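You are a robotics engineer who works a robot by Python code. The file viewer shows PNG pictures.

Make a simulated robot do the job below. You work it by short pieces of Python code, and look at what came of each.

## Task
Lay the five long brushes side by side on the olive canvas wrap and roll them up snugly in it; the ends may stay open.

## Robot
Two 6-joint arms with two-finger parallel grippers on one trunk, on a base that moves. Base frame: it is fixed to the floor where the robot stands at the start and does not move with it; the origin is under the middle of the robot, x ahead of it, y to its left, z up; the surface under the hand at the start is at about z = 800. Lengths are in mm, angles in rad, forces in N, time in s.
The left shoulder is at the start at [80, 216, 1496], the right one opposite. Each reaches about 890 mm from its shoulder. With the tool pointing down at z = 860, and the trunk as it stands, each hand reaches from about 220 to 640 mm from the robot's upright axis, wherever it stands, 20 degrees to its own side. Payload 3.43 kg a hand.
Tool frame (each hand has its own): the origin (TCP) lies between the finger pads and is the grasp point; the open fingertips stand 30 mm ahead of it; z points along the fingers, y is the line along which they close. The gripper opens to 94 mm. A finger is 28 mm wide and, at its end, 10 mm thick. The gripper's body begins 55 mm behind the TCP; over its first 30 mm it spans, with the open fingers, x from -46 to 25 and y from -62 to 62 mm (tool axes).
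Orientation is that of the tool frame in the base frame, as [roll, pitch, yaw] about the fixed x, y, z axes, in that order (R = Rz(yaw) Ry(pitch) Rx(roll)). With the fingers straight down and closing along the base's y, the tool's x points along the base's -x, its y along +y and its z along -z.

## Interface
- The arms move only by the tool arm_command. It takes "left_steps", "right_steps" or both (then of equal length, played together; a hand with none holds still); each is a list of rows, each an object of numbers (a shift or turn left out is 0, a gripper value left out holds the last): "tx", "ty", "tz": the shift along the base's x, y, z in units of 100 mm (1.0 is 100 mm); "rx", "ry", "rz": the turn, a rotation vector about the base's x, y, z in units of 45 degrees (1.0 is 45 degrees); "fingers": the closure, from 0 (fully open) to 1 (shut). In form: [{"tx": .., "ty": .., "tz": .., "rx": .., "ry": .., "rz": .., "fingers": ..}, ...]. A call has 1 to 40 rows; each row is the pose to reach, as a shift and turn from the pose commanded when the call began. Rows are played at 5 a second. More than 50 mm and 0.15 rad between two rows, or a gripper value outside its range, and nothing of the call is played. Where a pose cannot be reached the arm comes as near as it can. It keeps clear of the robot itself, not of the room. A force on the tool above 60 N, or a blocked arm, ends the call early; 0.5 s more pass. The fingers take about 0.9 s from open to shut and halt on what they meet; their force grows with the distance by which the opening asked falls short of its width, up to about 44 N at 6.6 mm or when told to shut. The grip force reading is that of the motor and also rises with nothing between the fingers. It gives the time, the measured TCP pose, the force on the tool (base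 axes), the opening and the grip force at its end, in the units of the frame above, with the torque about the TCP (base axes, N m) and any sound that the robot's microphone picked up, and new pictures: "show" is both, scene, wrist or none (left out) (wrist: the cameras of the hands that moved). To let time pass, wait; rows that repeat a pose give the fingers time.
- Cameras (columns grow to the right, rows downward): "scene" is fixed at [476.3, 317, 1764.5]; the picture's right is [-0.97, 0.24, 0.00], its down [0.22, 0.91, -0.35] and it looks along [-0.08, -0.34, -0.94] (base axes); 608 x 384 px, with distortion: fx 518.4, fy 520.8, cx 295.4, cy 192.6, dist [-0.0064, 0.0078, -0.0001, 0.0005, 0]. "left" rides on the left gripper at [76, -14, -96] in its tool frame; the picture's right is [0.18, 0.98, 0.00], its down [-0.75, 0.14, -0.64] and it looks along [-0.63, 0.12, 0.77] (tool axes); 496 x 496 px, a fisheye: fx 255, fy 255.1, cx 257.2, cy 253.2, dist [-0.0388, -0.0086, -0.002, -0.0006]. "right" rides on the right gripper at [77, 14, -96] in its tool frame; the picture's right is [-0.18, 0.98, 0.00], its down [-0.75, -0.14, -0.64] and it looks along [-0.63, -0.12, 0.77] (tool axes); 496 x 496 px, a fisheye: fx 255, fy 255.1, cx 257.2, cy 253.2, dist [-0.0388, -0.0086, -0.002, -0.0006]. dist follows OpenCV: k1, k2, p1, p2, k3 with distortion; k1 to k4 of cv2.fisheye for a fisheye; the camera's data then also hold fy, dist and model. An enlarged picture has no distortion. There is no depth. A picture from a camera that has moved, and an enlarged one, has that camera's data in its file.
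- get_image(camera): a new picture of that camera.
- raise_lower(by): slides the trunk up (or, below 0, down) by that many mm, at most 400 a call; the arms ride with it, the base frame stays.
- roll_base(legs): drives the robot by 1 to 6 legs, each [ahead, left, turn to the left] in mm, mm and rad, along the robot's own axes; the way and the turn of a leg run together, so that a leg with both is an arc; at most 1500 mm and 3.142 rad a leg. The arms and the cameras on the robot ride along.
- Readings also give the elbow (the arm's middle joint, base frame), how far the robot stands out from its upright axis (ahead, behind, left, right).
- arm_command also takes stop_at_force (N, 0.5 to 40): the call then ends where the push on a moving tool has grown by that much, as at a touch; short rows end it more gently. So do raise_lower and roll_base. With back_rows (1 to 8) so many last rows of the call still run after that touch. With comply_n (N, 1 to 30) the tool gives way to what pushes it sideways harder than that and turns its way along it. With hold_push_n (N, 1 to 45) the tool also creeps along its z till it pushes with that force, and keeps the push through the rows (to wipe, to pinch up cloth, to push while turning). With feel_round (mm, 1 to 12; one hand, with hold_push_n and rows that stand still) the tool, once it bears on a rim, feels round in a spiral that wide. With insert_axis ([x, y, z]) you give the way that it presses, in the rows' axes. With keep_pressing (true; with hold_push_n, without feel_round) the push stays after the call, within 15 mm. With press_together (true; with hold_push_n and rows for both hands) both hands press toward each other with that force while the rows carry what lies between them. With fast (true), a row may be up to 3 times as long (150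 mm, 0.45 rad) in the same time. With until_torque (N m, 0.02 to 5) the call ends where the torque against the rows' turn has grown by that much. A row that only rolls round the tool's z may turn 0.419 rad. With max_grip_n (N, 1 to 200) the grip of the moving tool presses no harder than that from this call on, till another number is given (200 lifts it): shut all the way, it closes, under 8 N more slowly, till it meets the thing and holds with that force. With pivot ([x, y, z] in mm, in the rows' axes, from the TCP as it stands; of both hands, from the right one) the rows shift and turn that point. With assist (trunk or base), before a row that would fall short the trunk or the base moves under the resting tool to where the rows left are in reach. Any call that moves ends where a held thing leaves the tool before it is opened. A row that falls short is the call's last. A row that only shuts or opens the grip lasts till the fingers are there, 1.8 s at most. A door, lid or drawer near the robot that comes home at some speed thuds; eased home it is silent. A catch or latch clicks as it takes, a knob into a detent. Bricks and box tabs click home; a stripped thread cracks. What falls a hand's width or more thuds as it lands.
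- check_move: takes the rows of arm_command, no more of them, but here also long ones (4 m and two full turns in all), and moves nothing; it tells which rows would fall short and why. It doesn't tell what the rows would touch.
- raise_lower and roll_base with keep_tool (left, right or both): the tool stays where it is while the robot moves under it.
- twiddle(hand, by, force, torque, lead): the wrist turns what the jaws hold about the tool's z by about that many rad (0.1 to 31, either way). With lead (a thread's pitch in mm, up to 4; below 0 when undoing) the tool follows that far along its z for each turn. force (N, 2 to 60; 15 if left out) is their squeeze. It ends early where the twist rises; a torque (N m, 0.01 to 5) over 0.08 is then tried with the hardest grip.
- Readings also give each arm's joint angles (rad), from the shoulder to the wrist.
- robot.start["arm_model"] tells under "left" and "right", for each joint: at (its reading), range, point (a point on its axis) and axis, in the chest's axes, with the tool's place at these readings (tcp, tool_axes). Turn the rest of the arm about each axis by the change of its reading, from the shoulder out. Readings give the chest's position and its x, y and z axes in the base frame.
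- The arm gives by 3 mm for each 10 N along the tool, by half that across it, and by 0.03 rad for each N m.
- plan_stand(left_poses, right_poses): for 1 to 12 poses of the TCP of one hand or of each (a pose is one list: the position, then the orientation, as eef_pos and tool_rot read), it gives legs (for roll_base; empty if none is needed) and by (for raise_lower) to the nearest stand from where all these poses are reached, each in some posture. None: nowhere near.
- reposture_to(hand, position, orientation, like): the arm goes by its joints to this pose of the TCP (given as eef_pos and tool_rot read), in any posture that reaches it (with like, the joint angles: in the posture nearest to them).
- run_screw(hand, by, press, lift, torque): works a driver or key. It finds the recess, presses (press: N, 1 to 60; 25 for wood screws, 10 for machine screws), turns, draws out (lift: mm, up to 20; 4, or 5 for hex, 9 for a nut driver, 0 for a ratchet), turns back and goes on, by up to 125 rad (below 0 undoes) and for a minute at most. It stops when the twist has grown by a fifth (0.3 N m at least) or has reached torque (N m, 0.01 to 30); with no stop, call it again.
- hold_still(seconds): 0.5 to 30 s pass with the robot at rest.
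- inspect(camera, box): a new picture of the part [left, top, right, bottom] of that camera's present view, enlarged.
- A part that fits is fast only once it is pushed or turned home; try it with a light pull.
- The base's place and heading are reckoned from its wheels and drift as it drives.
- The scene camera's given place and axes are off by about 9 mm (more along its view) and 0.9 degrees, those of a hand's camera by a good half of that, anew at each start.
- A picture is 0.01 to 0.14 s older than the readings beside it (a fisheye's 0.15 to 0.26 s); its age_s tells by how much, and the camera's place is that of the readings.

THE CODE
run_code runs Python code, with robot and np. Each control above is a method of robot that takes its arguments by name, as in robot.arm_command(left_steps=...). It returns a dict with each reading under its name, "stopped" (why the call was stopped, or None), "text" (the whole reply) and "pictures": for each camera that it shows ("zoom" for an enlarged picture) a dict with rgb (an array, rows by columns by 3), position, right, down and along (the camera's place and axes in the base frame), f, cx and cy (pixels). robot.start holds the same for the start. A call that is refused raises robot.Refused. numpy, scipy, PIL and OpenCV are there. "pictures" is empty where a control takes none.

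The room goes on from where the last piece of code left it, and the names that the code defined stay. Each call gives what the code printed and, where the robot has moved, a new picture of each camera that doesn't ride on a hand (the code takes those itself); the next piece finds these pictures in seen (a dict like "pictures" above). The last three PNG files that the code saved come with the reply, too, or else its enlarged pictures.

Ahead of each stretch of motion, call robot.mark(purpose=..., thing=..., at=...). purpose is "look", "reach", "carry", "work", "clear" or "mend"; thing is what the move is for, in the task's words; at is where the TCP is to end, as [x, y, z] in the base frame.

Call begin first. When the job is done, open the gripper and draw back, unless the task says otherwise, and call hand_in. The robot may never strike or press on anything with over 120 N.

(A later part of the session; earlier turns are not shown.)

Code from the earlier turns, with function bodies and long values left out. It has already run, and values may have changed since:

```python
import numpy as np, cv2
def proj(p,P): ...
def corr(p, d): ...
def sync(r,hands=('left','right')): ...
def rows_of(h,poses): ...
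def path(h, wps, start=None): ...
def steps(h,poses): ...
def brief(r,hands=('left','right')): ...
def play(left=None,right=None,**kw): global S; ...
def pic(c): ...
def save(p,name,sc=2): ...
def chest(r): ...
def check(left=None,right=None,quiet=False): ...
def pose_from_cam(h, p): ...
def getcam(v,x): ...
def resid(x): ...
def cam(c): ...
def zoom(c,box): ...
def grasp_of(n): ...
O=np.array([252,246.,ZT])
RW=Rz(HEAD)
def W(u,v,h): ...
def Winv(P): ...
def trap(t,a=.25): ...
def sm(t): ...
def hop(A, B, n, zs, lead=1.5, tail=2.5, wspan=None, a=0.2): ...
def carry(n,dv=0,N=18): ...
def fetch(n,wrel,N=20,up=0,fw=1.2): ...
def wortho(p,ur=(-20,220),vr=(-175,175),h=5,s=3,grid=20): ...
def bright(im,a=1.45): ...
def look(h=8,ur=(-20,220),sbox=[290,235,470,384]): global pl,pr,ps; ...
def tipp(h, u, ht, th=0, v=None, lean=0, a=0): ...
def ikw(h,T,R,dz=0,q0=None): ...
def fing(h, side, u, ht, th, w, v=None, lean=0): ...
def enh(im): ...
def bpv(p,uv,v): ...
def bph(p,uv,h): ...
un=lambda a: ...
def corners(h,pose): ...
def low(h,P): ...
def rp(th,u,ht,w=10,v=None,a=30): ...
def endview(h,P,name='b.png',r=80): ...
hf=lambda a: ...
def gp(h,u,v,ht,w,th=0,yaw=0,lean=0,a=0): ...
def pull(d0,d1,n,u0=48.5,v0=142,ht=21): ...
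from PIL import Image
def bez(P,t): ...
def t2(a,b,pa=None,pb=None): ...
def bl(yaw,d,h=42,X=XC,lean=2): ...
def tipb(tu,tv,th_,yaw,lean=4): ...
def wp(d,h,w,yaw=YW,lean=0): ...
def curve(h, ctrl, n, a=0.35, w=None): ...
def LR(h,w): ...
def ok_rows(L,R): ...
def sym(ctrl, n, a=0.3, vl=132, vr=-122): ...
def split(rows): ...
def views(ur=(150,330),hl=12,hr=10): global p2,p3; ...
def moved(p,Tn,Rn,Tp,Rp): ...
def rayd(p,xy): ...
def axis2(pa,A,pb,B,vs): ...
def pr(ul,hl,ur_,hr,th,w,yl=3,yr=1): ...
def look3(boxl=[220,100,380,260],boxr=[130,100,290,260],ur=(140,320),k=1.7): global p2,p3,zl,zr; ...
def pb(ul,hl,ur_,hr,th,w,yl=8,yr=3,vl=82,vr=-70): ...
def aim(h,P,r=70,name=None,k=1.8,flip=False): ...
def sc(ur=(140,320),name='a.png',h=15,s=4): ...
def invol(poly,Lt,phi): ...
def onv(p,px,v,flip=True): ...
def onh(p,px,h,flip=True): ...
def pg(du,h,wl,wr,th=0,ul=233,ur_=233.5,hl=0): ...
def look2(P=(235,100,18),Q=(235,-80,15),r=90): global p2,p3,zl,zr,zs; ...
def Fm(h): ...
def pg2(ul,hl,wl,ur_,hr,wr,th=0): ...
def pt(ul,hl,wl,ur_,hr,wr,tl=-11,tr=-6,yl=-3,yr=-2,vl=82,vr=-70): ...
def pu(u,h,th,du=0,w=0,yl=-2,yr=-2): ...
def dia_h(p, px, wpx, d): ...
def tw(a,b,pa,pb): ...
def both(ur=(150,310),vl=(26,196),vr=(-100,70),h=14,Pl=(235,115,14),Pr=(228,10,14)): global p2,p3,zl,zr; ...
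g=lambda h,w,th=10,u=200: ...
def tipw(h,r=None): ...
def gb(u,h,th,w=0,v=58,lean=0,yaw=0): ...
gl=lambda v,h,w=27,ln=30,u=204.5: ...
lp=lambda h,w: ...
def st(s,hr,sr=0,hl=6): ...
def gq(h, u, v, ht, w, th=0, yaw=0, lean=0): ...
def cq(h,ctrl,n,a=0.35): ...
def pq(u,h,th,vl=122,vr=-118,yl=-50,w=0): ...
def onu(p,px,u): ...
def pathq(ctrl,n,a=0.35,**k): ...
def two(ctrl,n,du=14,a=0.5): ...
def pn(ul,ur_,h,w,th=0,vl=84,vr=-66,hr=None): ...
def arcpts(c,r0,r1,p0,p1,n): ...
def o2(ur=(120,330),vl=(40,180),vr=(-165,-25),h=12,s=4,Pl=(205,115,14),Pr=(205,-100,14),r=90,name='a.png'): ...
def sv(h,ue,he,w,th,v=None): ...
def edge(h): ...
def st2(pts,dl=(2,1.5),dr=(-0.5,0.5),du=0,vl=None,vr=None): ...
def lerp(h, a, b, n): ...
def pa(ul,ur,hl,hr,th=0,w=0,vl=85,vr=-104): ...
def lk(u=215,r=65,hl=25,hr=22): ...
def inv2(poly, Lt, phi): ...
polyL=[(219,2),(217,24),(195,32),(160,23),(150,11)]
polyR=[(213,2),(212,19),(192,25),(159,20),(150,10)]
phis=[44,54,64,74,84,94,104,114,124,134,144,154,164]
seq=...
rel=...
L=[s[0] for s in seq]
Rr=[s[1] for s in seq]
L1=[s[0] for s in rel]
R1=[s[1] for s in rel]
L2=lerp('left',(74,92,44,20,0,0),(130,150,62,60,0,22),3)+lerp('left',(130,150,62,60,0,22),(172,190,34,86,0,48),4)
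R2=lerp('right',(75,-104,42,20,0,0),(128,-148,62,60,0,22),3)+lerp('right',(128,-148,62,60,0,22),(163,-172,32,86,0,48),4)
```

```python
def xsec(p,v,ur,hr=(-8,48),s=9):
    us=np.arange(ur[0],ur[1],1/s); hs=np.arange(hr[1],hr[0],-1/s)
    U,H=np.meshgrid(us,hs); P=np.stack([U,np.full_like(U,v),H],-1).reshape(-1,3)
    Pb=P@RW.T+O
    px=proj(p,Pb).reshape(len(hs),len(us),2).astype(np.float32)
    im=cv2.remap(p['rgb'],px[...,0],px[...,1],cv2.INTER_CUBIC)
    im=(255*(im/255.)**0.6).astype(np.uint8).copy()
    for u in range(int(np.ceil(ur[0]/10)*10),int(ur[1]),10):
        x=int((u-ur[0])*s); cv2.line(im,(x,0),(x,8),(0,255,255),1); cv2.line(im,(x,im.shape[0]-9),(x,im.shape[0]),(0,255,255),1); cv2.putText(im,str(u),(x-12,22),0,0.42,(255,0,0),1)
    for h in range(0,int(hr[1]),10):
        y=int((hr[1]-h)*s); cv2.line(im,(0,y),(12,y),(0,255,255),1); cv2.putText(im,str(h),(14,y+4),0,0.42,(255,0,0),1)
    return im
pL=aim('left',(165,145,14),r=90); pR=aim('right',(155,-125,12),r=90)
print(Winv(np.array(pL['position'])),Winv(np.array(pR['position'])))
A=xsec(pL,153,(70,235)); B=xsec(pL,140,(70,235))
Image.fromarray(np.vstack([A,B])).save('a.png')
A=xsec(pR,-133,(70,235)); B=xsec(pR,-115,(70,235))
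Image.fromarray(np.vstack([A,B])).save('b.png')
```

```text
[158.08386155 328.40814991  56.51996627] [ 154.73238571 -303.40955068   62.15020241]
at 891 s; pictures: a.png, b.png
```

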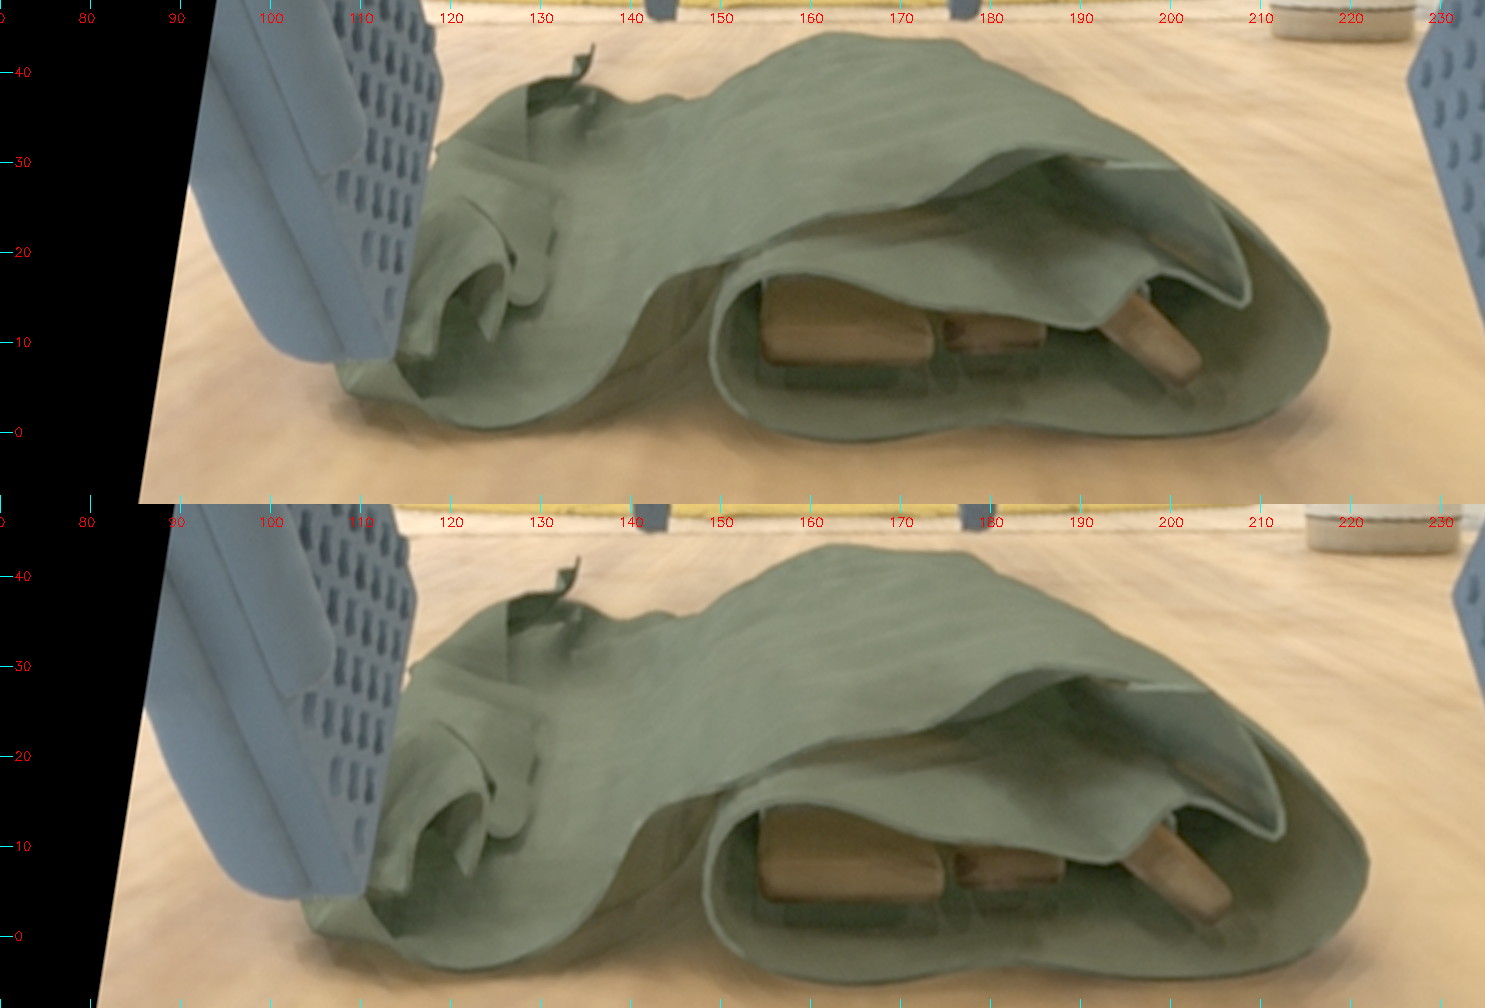

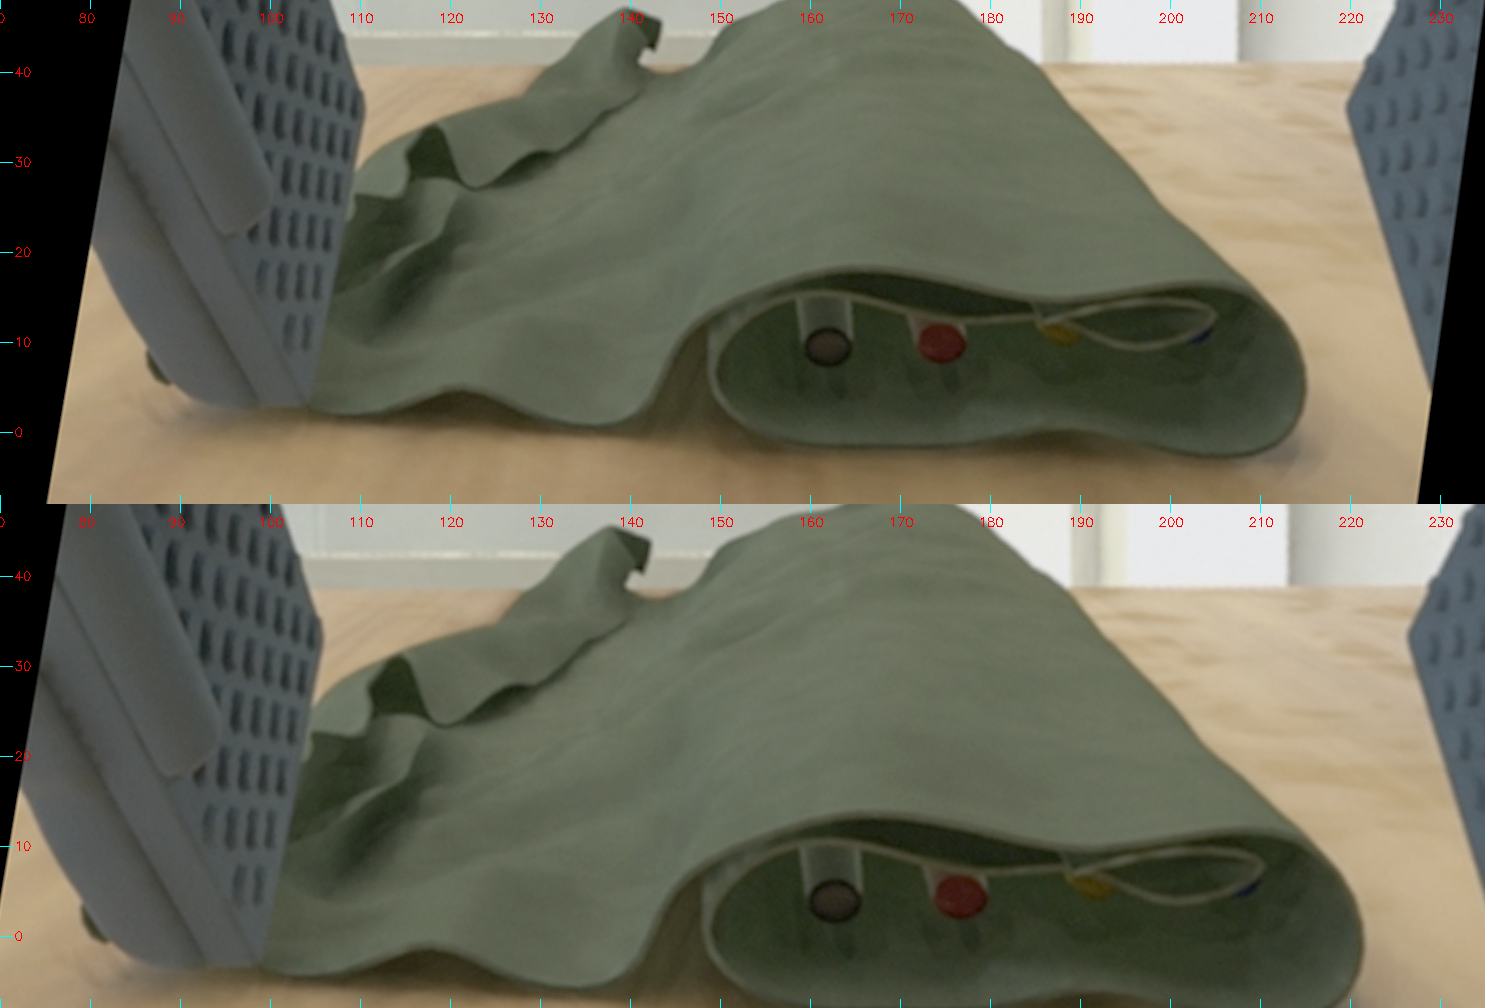

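```python
def svp(h,ue,he,w,th,v):
    a=np.radians(-th); return (ue+w/2*np.cos(a),v,he+w/2*np.sin(a),w,th,0)
eL=svp('left',136,30,86,-35,58); eR=svp('right',134,29,86,-35,-66)
L0=lerp('left',(172,190,34,86,0,48),(171,150,70,86,-13,28),4)+lerp('left',(171,150,70,86,-13,28),(171,85,72,86,-29,7),4)+lerp('left',(171,85,72,86,-29,7),eL,2)
R0=lerp('right',(163,-172,32,86,0,48),(166,-140,66,86,-13,28),4)+lerp('right',(166,-140,66,86,-13,28),(168,-88,70,86,-29,7),4)+lerp('right',(168,-88,70,86,-29,7),eR,2)
pts=[(136,17,86,-35),(140,8.5,86,-35),(146,6.5,86,-35),(152,6.5,86,-35),(157,7,86,-35),(162,9,86,-35),(167,12,86,-36),(172,16,86,-38),(176,21,86,-40)]
L,Rr=st2(pts,dl=(1.5,1.8),dr=(-0.5,0.5),du=-1,vl=58,vr=-66)
print(low('left',L0+L),low('right',R0+Rr))
robot.mark(purpose='reach', thing='olive canvas wrap', at=[float(x) for x in L[1][0]])
if check(left=L0+L,right=R0+Rr):
    play(left=L0+L[:2],right=R0+Rr[:2])
    pl,pr_=o2(ur=(70,250),vl=(30,170),vr=(-160,-20),h=8,r=140,Pl=(160,100,8),Pr=(160,-95,8),name='a.png')
    p=aim('left',(160,95,12),r=100,name='b.png')
    p2=aim('right',(160,-95,12),r=100,name='c.png')
    print(tipw('left'),tipw('right'))
```

```text
[30.6, 37.8, 45.0, 52.3, 50.7, 49.2, 47.7, 46.3, 36.1, 26.0, 14.8, 6.3, 4.3, 4.3, 4.8, 6.8, 9.7, 13.5, 18.3] [28.1, 34.8, 41.5, 48.3, 47.2, 46.2, 45.2, 44.3, 34.6, 25.0, 13.5, 5.0, 3.0, 3.0, 3.5, 5.5, 8.4, 12.2, 17.0]
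check 19 [(19.1, 0.115), (15.8, 0.115)] every row is in reach
t 893.8 stopped: None chest z 1416.2
  left [407.9, 316.4, 857.9] err [ 1.2  0.6 -2.6] [0.004 0.003 0.002] w 86.1 gf 0.1 F [-0.4, 1.2, 0.1] q [-0.55, -0.13, 0.0, 1.73, -0.35, -1.1, -0.94]
  right [411.7, 191.9, 857.2] err [-1.3 -0.  -2. ] [-0.002  0.005 -0.003] w 86.2 gf 0.0 F [-0.1, -0.4, 0.9] q [-0.51, -0.16, 0.0, 1.76, -0.32, -1.09, -0.98]
  | left joints allow a turn about the tool's z of: [1.92, -3.84]
  | right joints allow a turn about the tool's z of: [4.014, -1.92]
[177.9  58.6  32.3] [172.3 -66.   31.5]
at 894 s; pictures: scene, a.png, b.png, c.png
```

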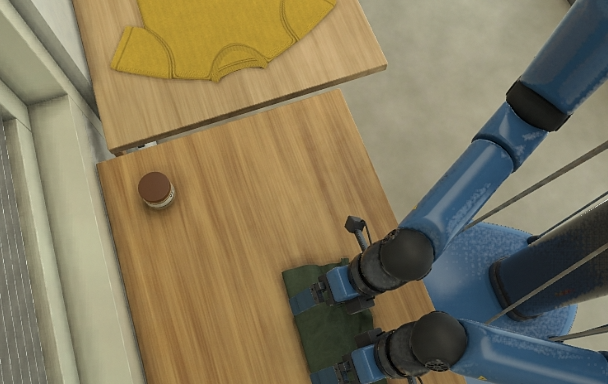

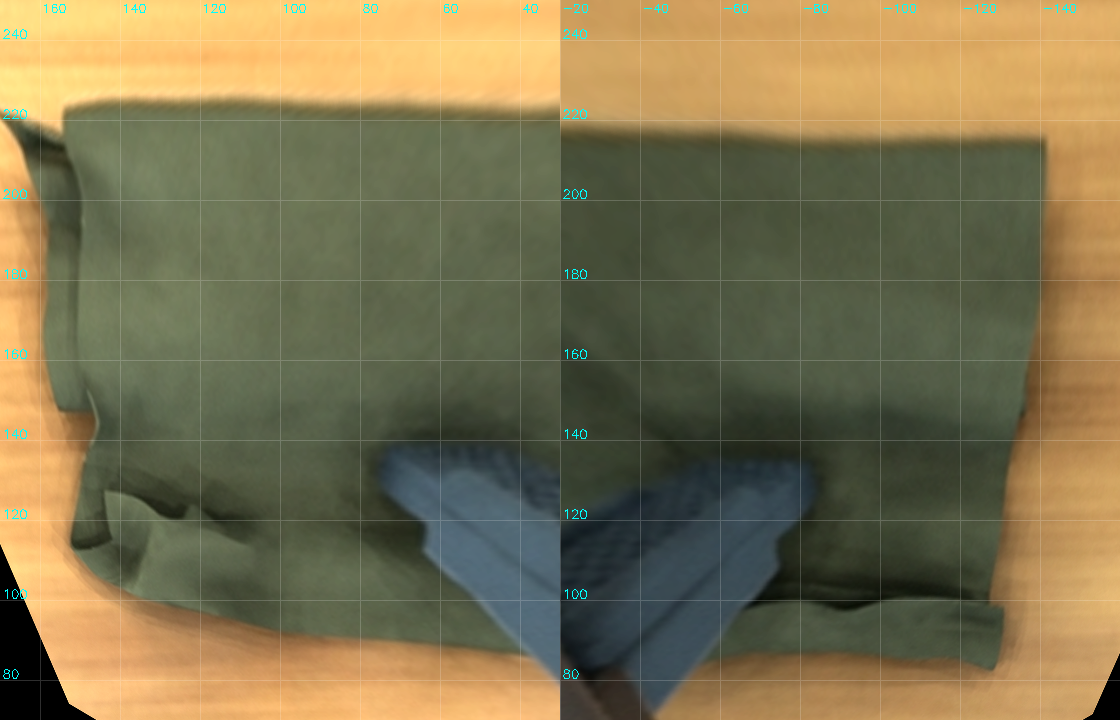

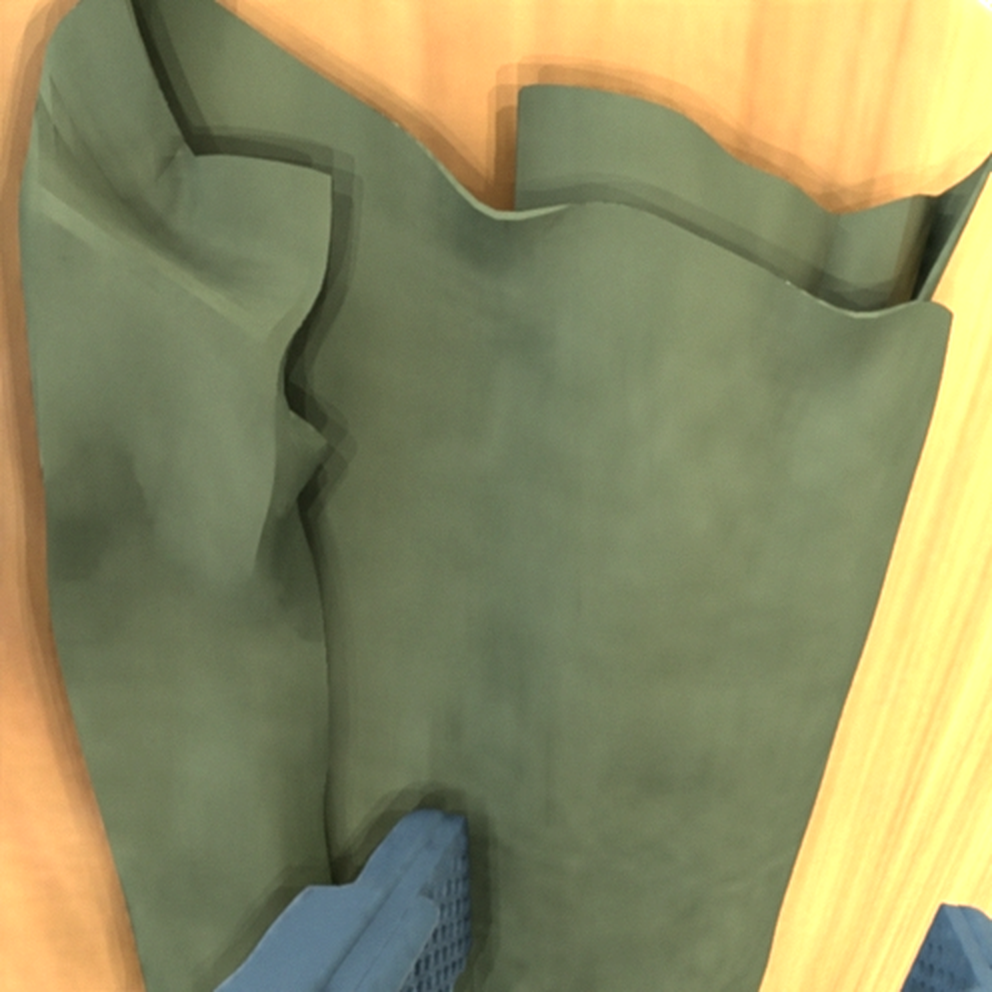

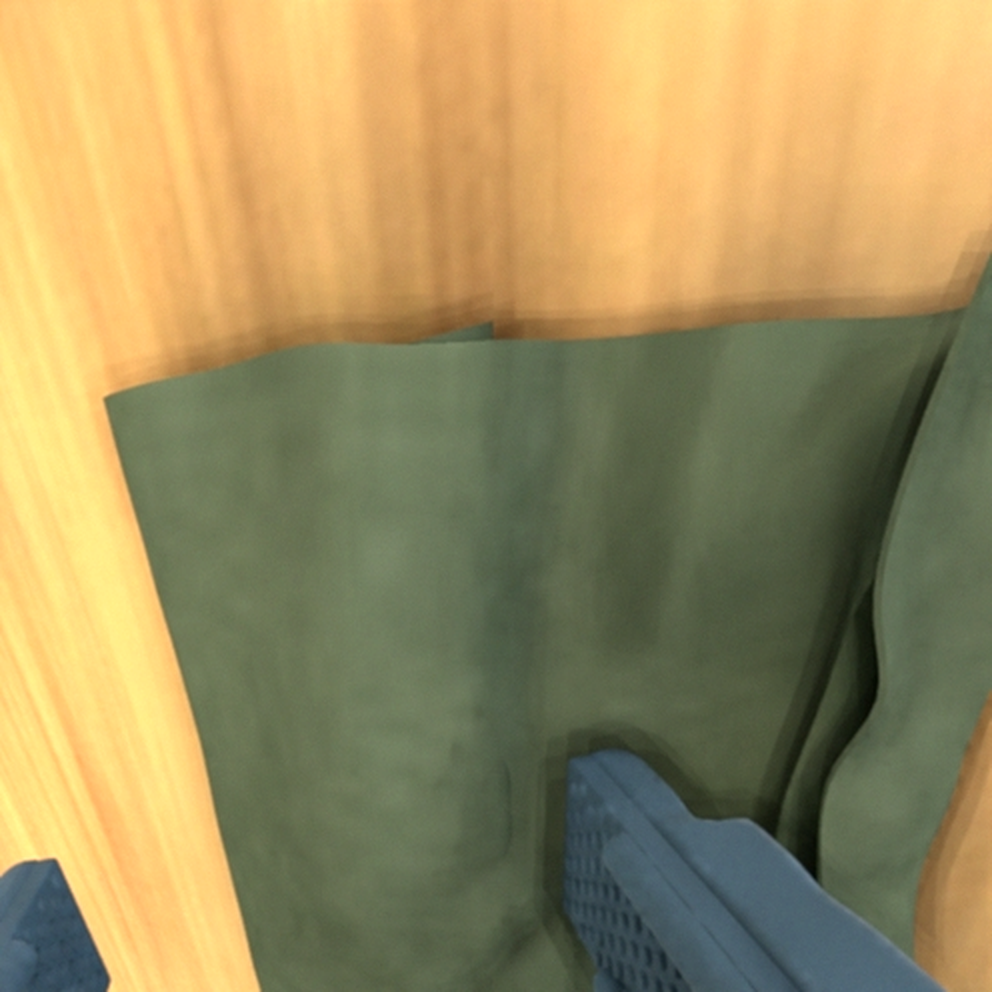

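```python
pts=[(146,6.5,86,-35),(152,6,86,-35),(157,6.5,86,-35),(162,8,86,-35),(166,10,86,-35),(170,13,86,-36),(174,16.5,86,-37),(177,20,86,-38)]
L,Rr=st2(pts,dl=(0.5,2.0),dr=(0.5,1.3),du=-1,vl=58,vr=-66)
robot.mark(purpose='work', thing='olive canvas wrap', at=[float(x) for x in L[-1][0]])
if check(left=L,right=Rr,quiet=True):
    play(left=L,right=Rr)
    pl,pr_=o2(ur=(70,260),vl=(30,170),vr=(-160,-20),h=8,r=140,Pl=(170,100,8),Pr=(170,-95,8),name='a.png')
    p=aim('left',(175,95,12),r=100,name='b.png')
    p2=aim('right',(175,-95,12),r=100,name='c.png')
    print(tipw('left'),tipw('right'))
```

```text
t 896.1 stopped: None chest z 1415.7
  left [439.8, 320.1, 871.5] err [-0.2  1.8 -1.6] [ 0.    -0.    -0.001] w 86.1 gf 0.0 F [-0.7, 0.6, 0.2] q [-0.51, -0.07, 0.0, 1.7, -0.35, -1.05, -0.97]
  right [447.7, 193.3, 870.7] err [-0.6 -1.3 -1.7] [-0.003  0.005 -0.005] w 86.2 gf 0.0 F [0.5, 0.0, -0.5] q [-0.46, -0.1, 0.0, 1.73, -0.32, -1.05, -1.02]
  | left joints allow a turn about the tool's z of: [1.92, -3.84]
  | right joints allow a turn about the tool's z of: [4.014, -1.92]
[211.3  59.8  46.9] [209.5 -67.4  46. ]
at 896 s; pictures: scene, a.png, b.png, c.png
```

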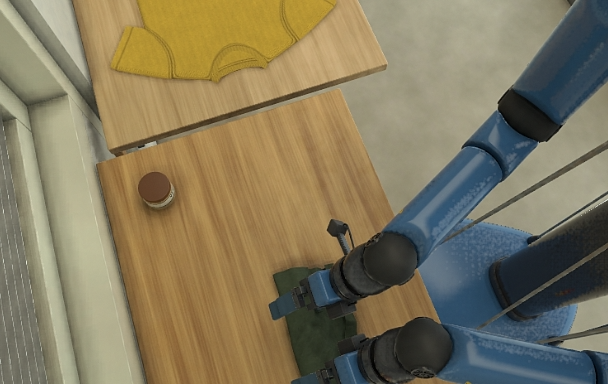

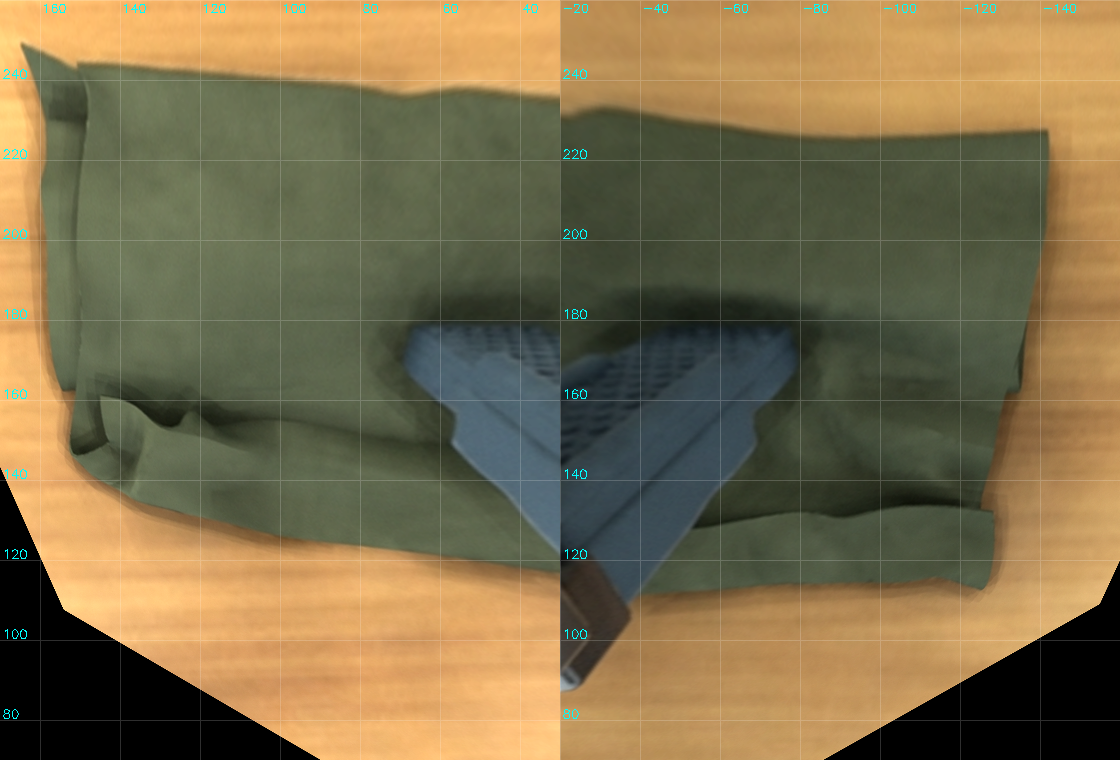

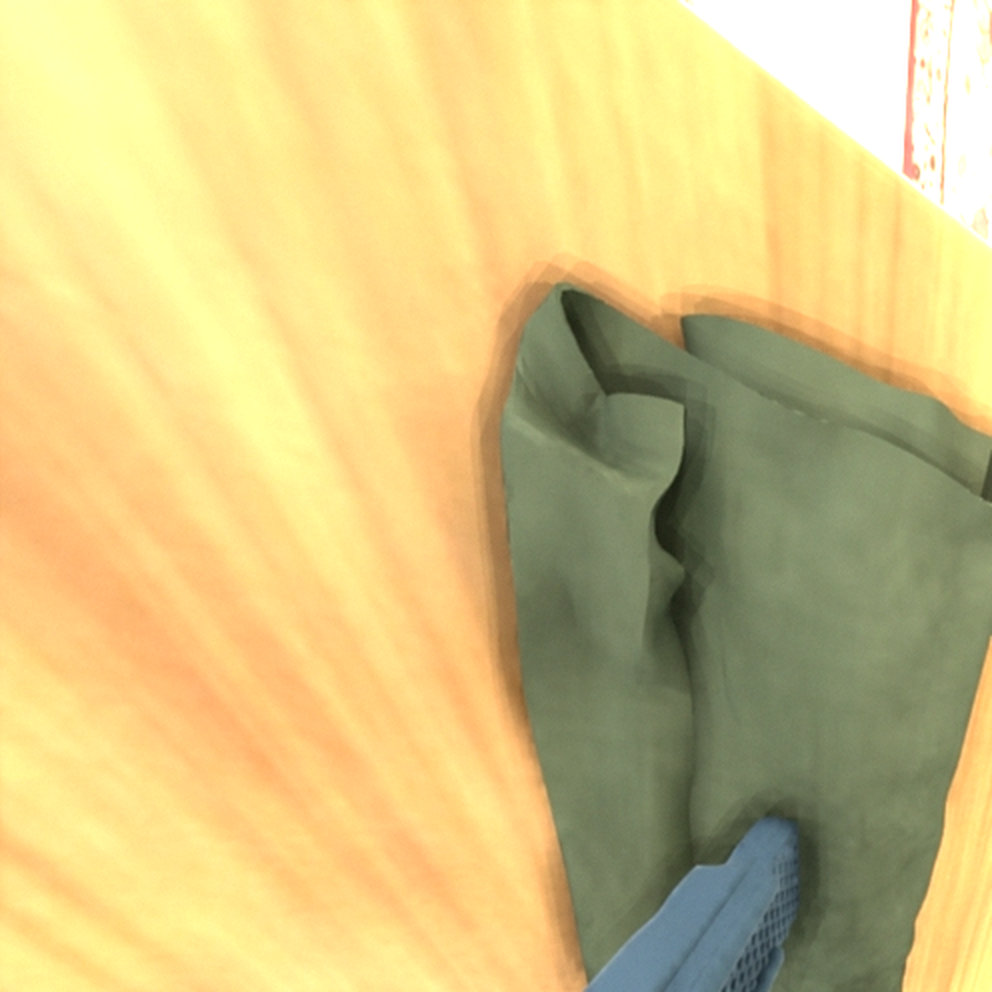

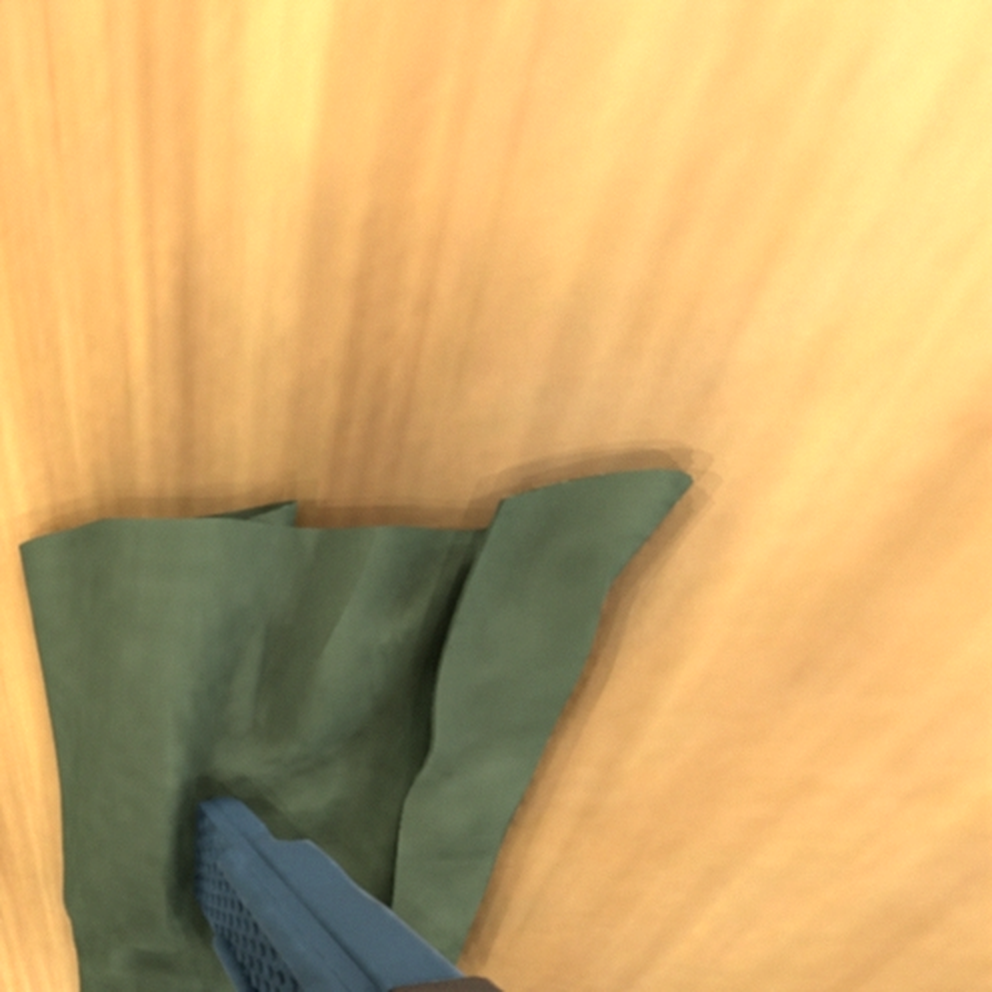

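```python
pts=[(181,23,86,-38),(185,27,86,-38),(186,33,86,-38),(178,37,86,-37),(165,32,86,-36),(156,22,86,-35),(154,14,86,-35)]
L,Rr=st2(pts,dl=(0.5,2.0),dr=(0.5,1.3),du=-1,vl=58,vr=-66)
if check(left=L,right=Rr,quiet=True):
    play(left=L,right=Rr)
    pl,pr_=o2(ur=(80,270),vl=(30,170),vr=(-160,-20),h=8,r=140,Pl=(170,100,8),Pr=(170,-95,8),name='a.png')
    p=aim('left',(175,95,12),r=100,name='b.png')
    p2=aim('right',(175,-95,12),r=100,name='c.png')
    print(tipw('left'),tipw('right'))
```

```text
t 898.1 stopped: None chest z 1415.8
  left [420.2, 318.9, 864.2] err [ 0.5  2.1 -2. ] [ 0.005 -0.001  0.002] w 86.1 gf 0.1 F [-0.8, 0.0, 0.0] q [-0.53, -0.1, 0.0, 1.72, -0.34, -1.1, -0.96]
  right [428.2, 192.6, 864.2] err [ 0.2 -0.4 -1.3] [-0.005 -0.    -0.002] w 86.2 gf 0.1 F [-0.1, -0.4, -0.7] q [-0.48, -0.12, 0.0, 1.75, -0.31, -1.1, -1.02]
  | left joints allow a turn about the tool's z of: [1.92, -3.84]
  | right joints allow a turn about the tool's z of: [4.014, -1.92]
[190.4  60.2  38.7] [188.9 -66.6  38.6]
at 898 s; pictures: scene, a.png, b.png, c.png
```

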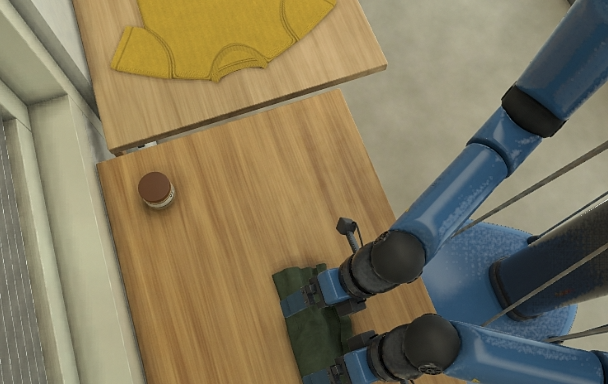

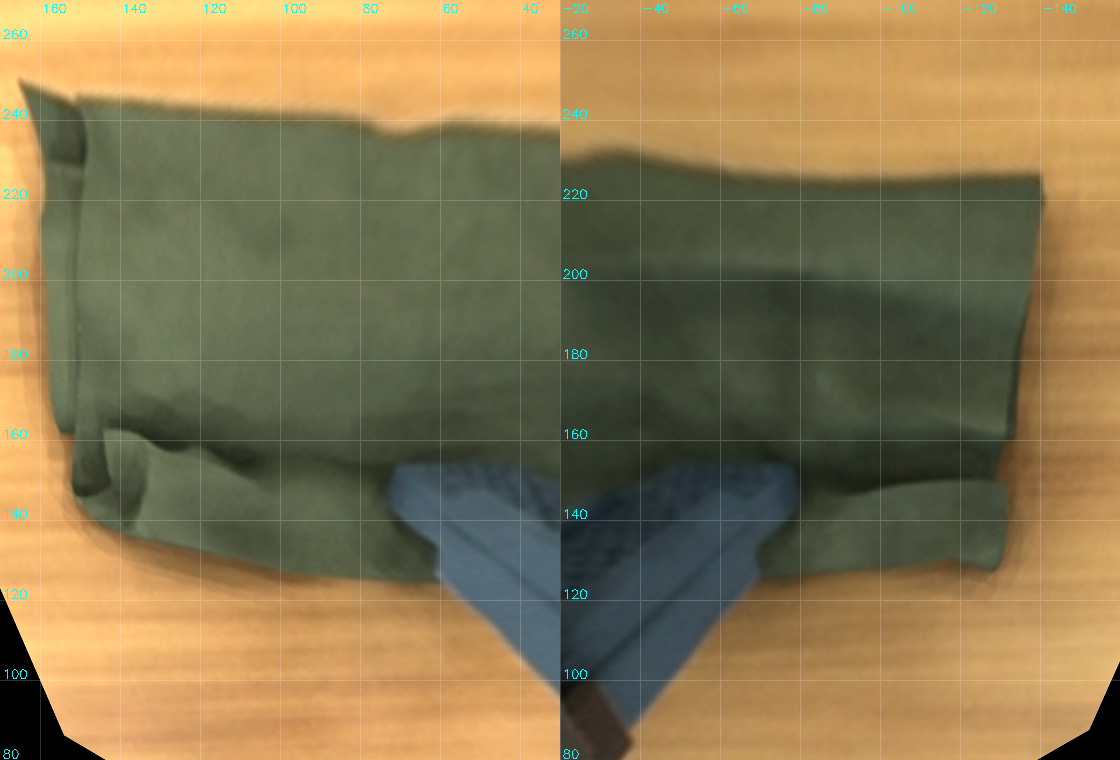

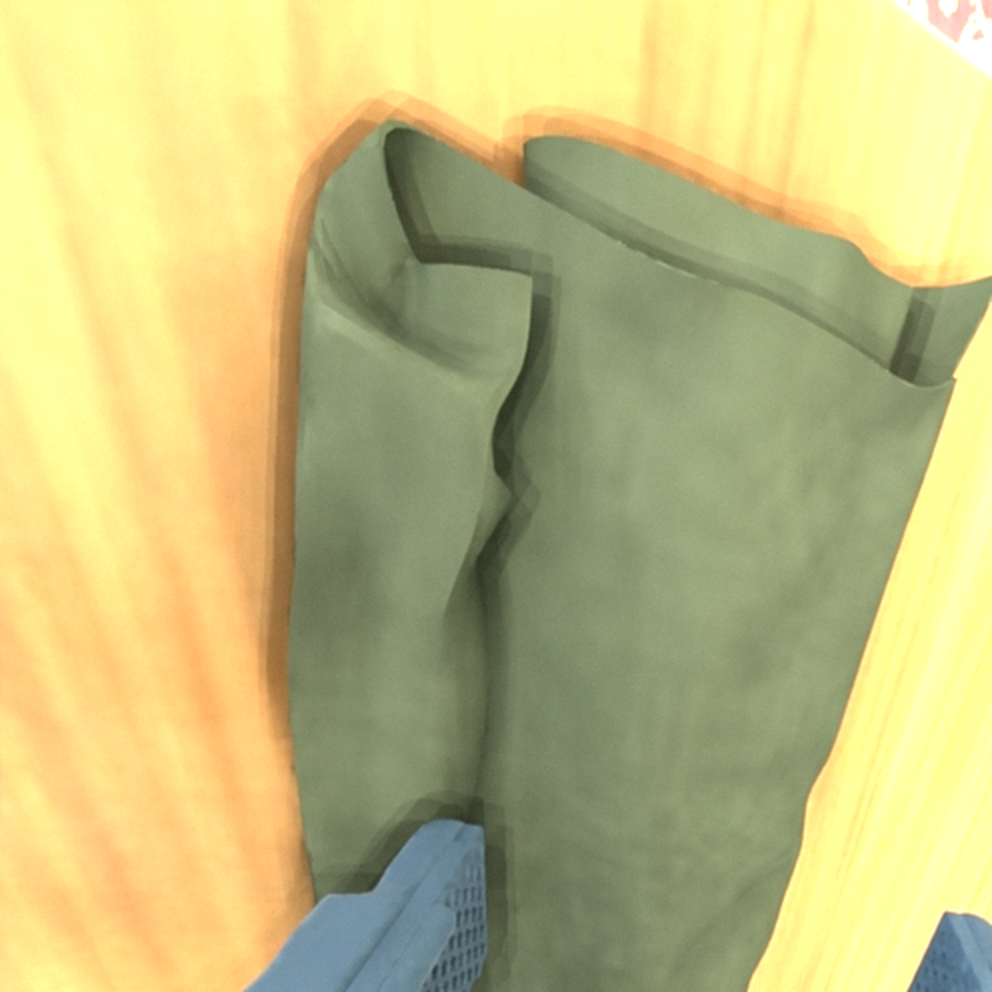

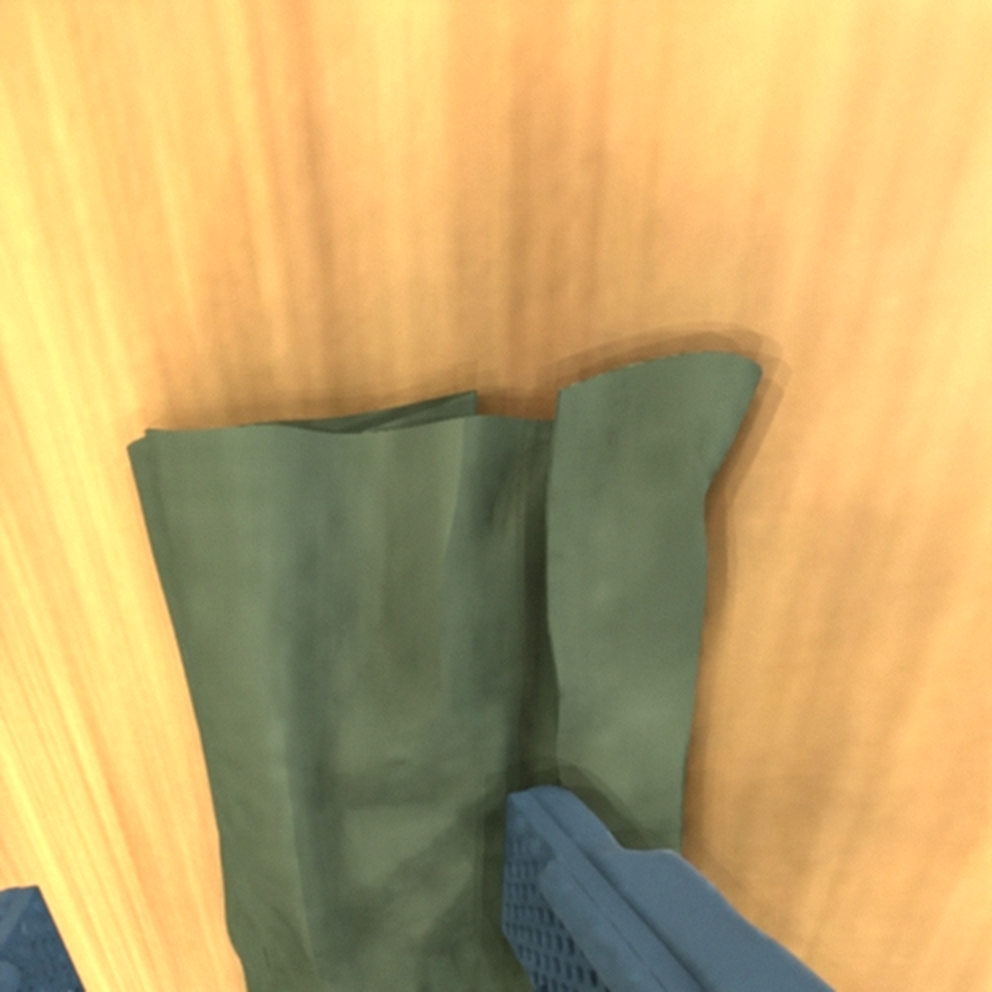

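```python
p=aim('left',(150,95,8),r=55,name='b.png')
p2=aim('right',(148,-98,8),r=55,name='c.png')
z=zoom('scene',[260,250,400,384])
Image.fromarray(bright(z['rgb'])).resize((1000,957)).save('a.png')
print(Winv(np.array(p['position'])),Winv(np.array(p2['position'])))
```

```text
[110.92088723 131.24991679 128.02057636] [ 113.33936104 -128.50234339  129.06506008]
at 898 s; pictures: b.png, c.png, a.png
```

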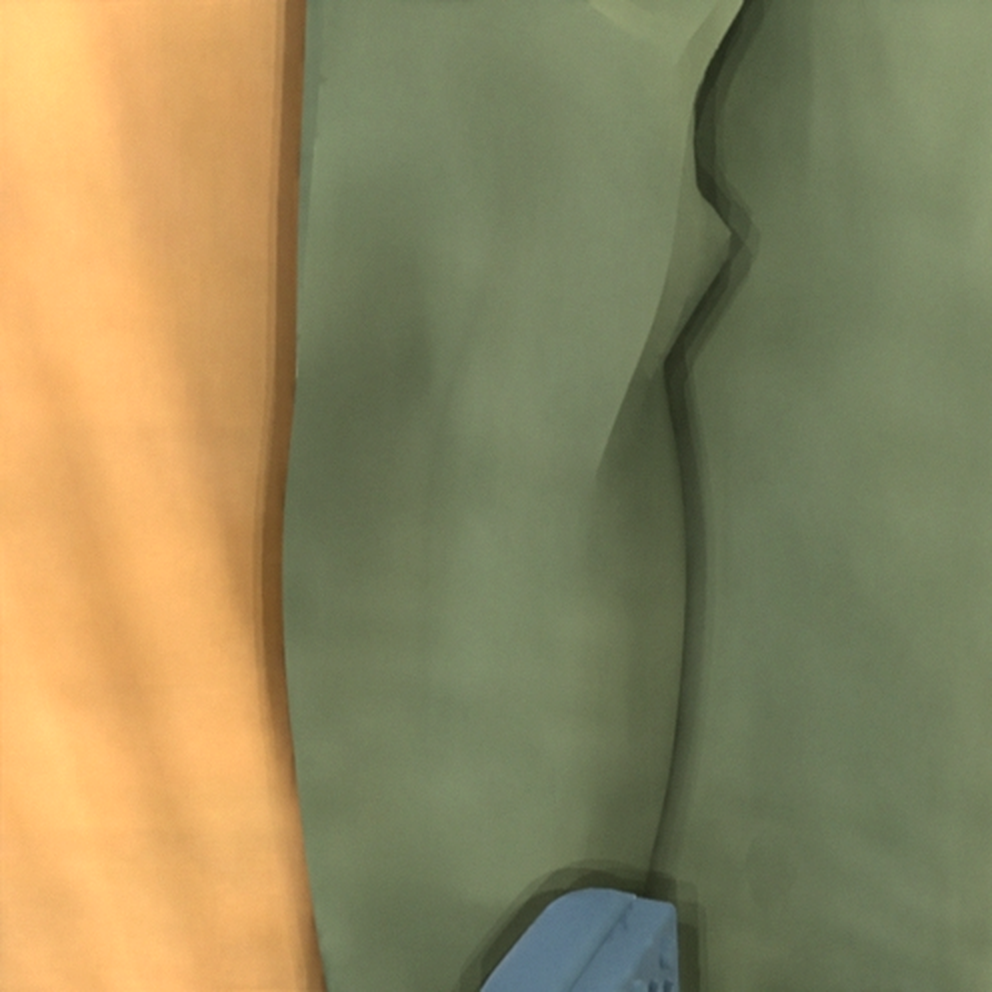

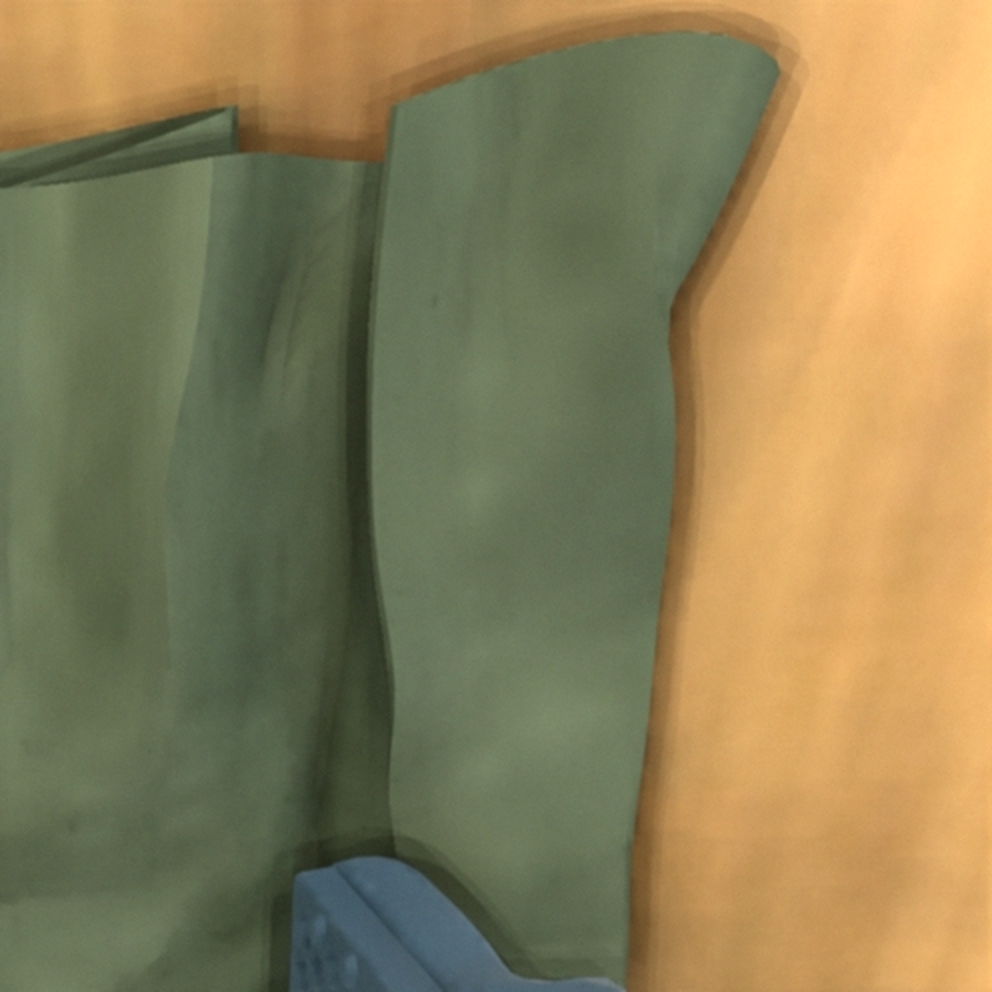

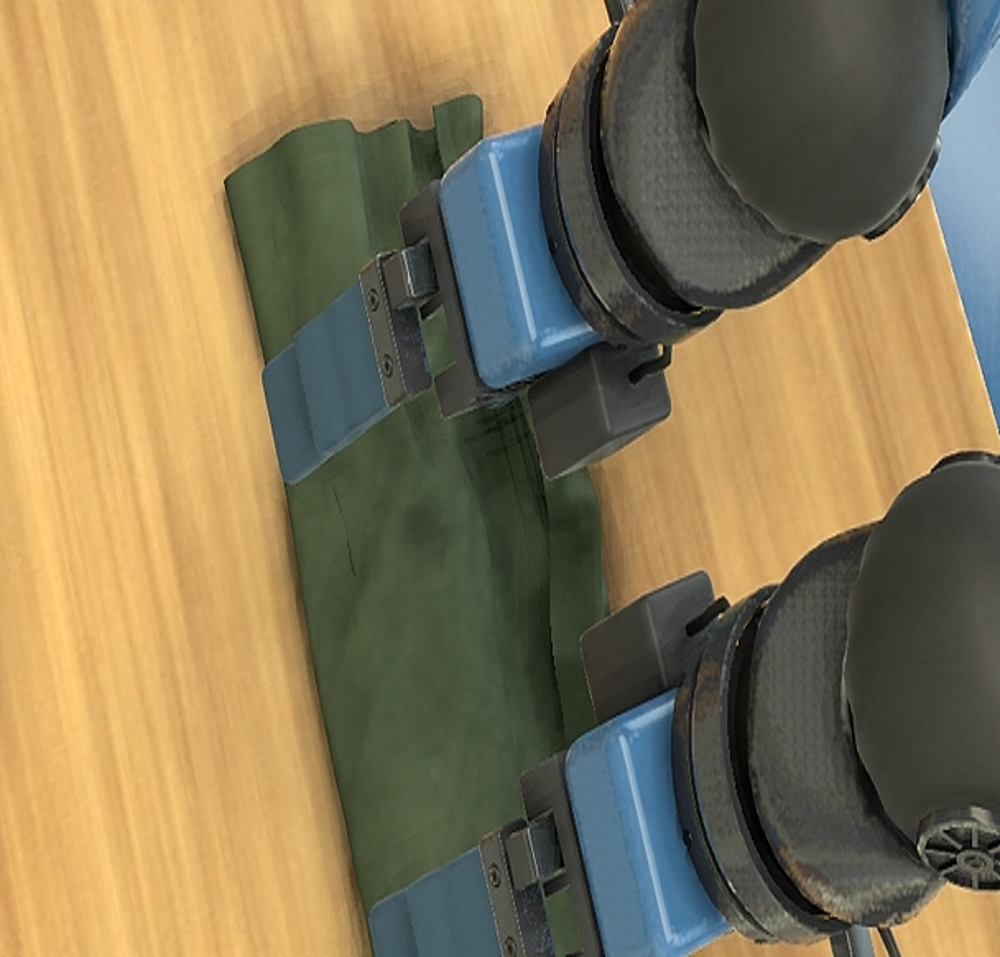

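```python
def fv(h,up,hp,w,th,v):
    a=np.radians(th); return gp(h,up-w/2*np.cos(a),v,hp+w/2*np.sin(a),w,th=th)
tl=tipw('left'); tr=tipw('right')
L0=lerp('left',(190,60,41,86,-35,0),(168,64,52,66,-14,0),3)+lerp('left',(168,64,52,66,-14,0),(133,66,33,50,8,0),3)
R0=lerp('right',(189,-66,40,86,-35,0),(166,-72,51,66,-14,0),3)+lerp('right',(166,-72,51,66,-14,0),(129,-78,32,50,8,0),3)
L1=[fv('left',157,20,50,8,66)]; R1=[fv('right',154,19,50,8,-78)]
print(low('left',L0+L1),low('right',R0+R1))
robot.mark(purpose='mend', thing='olive canvas wrap', at=[float(x) for x in fv('left',95,5,50,8,66)[0]])
if check(left=L0+L1,right=R0+R1):
    play(left=L0+L1,right=R0+R1)
    print(tipw('left'),tipw('right'))
    pl,pr_=o2(ur=(90,260),vl=(30,170),vr=(-160,-20),h=8,r=140,Pl=(160,100,8),Pr=(160,-100,8),name='a.png')
    p=aim('left',(150,100,8),r=70,name='b.png')
    p2=aim('right',(148,-100,8),r=70,name='c.png')
```

```text
[22.8, 32.8, 42.3, 41.3, 38.9, 28.5, 19.0] [21.8, 31.8, 41.3, 40.3, 37.9, 27.5, 18.0]
check 7 [(10.3, 0.128), (11.0, 0.128)] every row is in reach
t 900.0 stopped: None chest z 1415.8
  left [382.7, 323.0, 850.9] err [-0.4  1.  -3.3] [0.002 0.005 0.003] w 50.0 gf 0.0 F [-0.2, 0.2, -0.1] q [-0.38, 0.17, 0.0, 1.48, 0.05, -1.78, -1.18]
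  right [389.5, 177.9, 851.6] err [-1.4 -0.3 -1.6] [-0.002  0.002 -0.001] w 50.5 gf 0.0 F [-0.3, 0.1, 0.9] q [-0.33, 0.13, 0.0, 1.53, 0.05, -1.8, -1.23]
  | left joints allow a turn about the tool's z of: [1.745, -4.189]
  | right joints allow a turn about the tool's z of: [4.189, -1.745]
[131.8  67.   20.2] [127.8 -78.3  20.9]
at 901 s; pictures: scene, a.png, b.png, c.png
```

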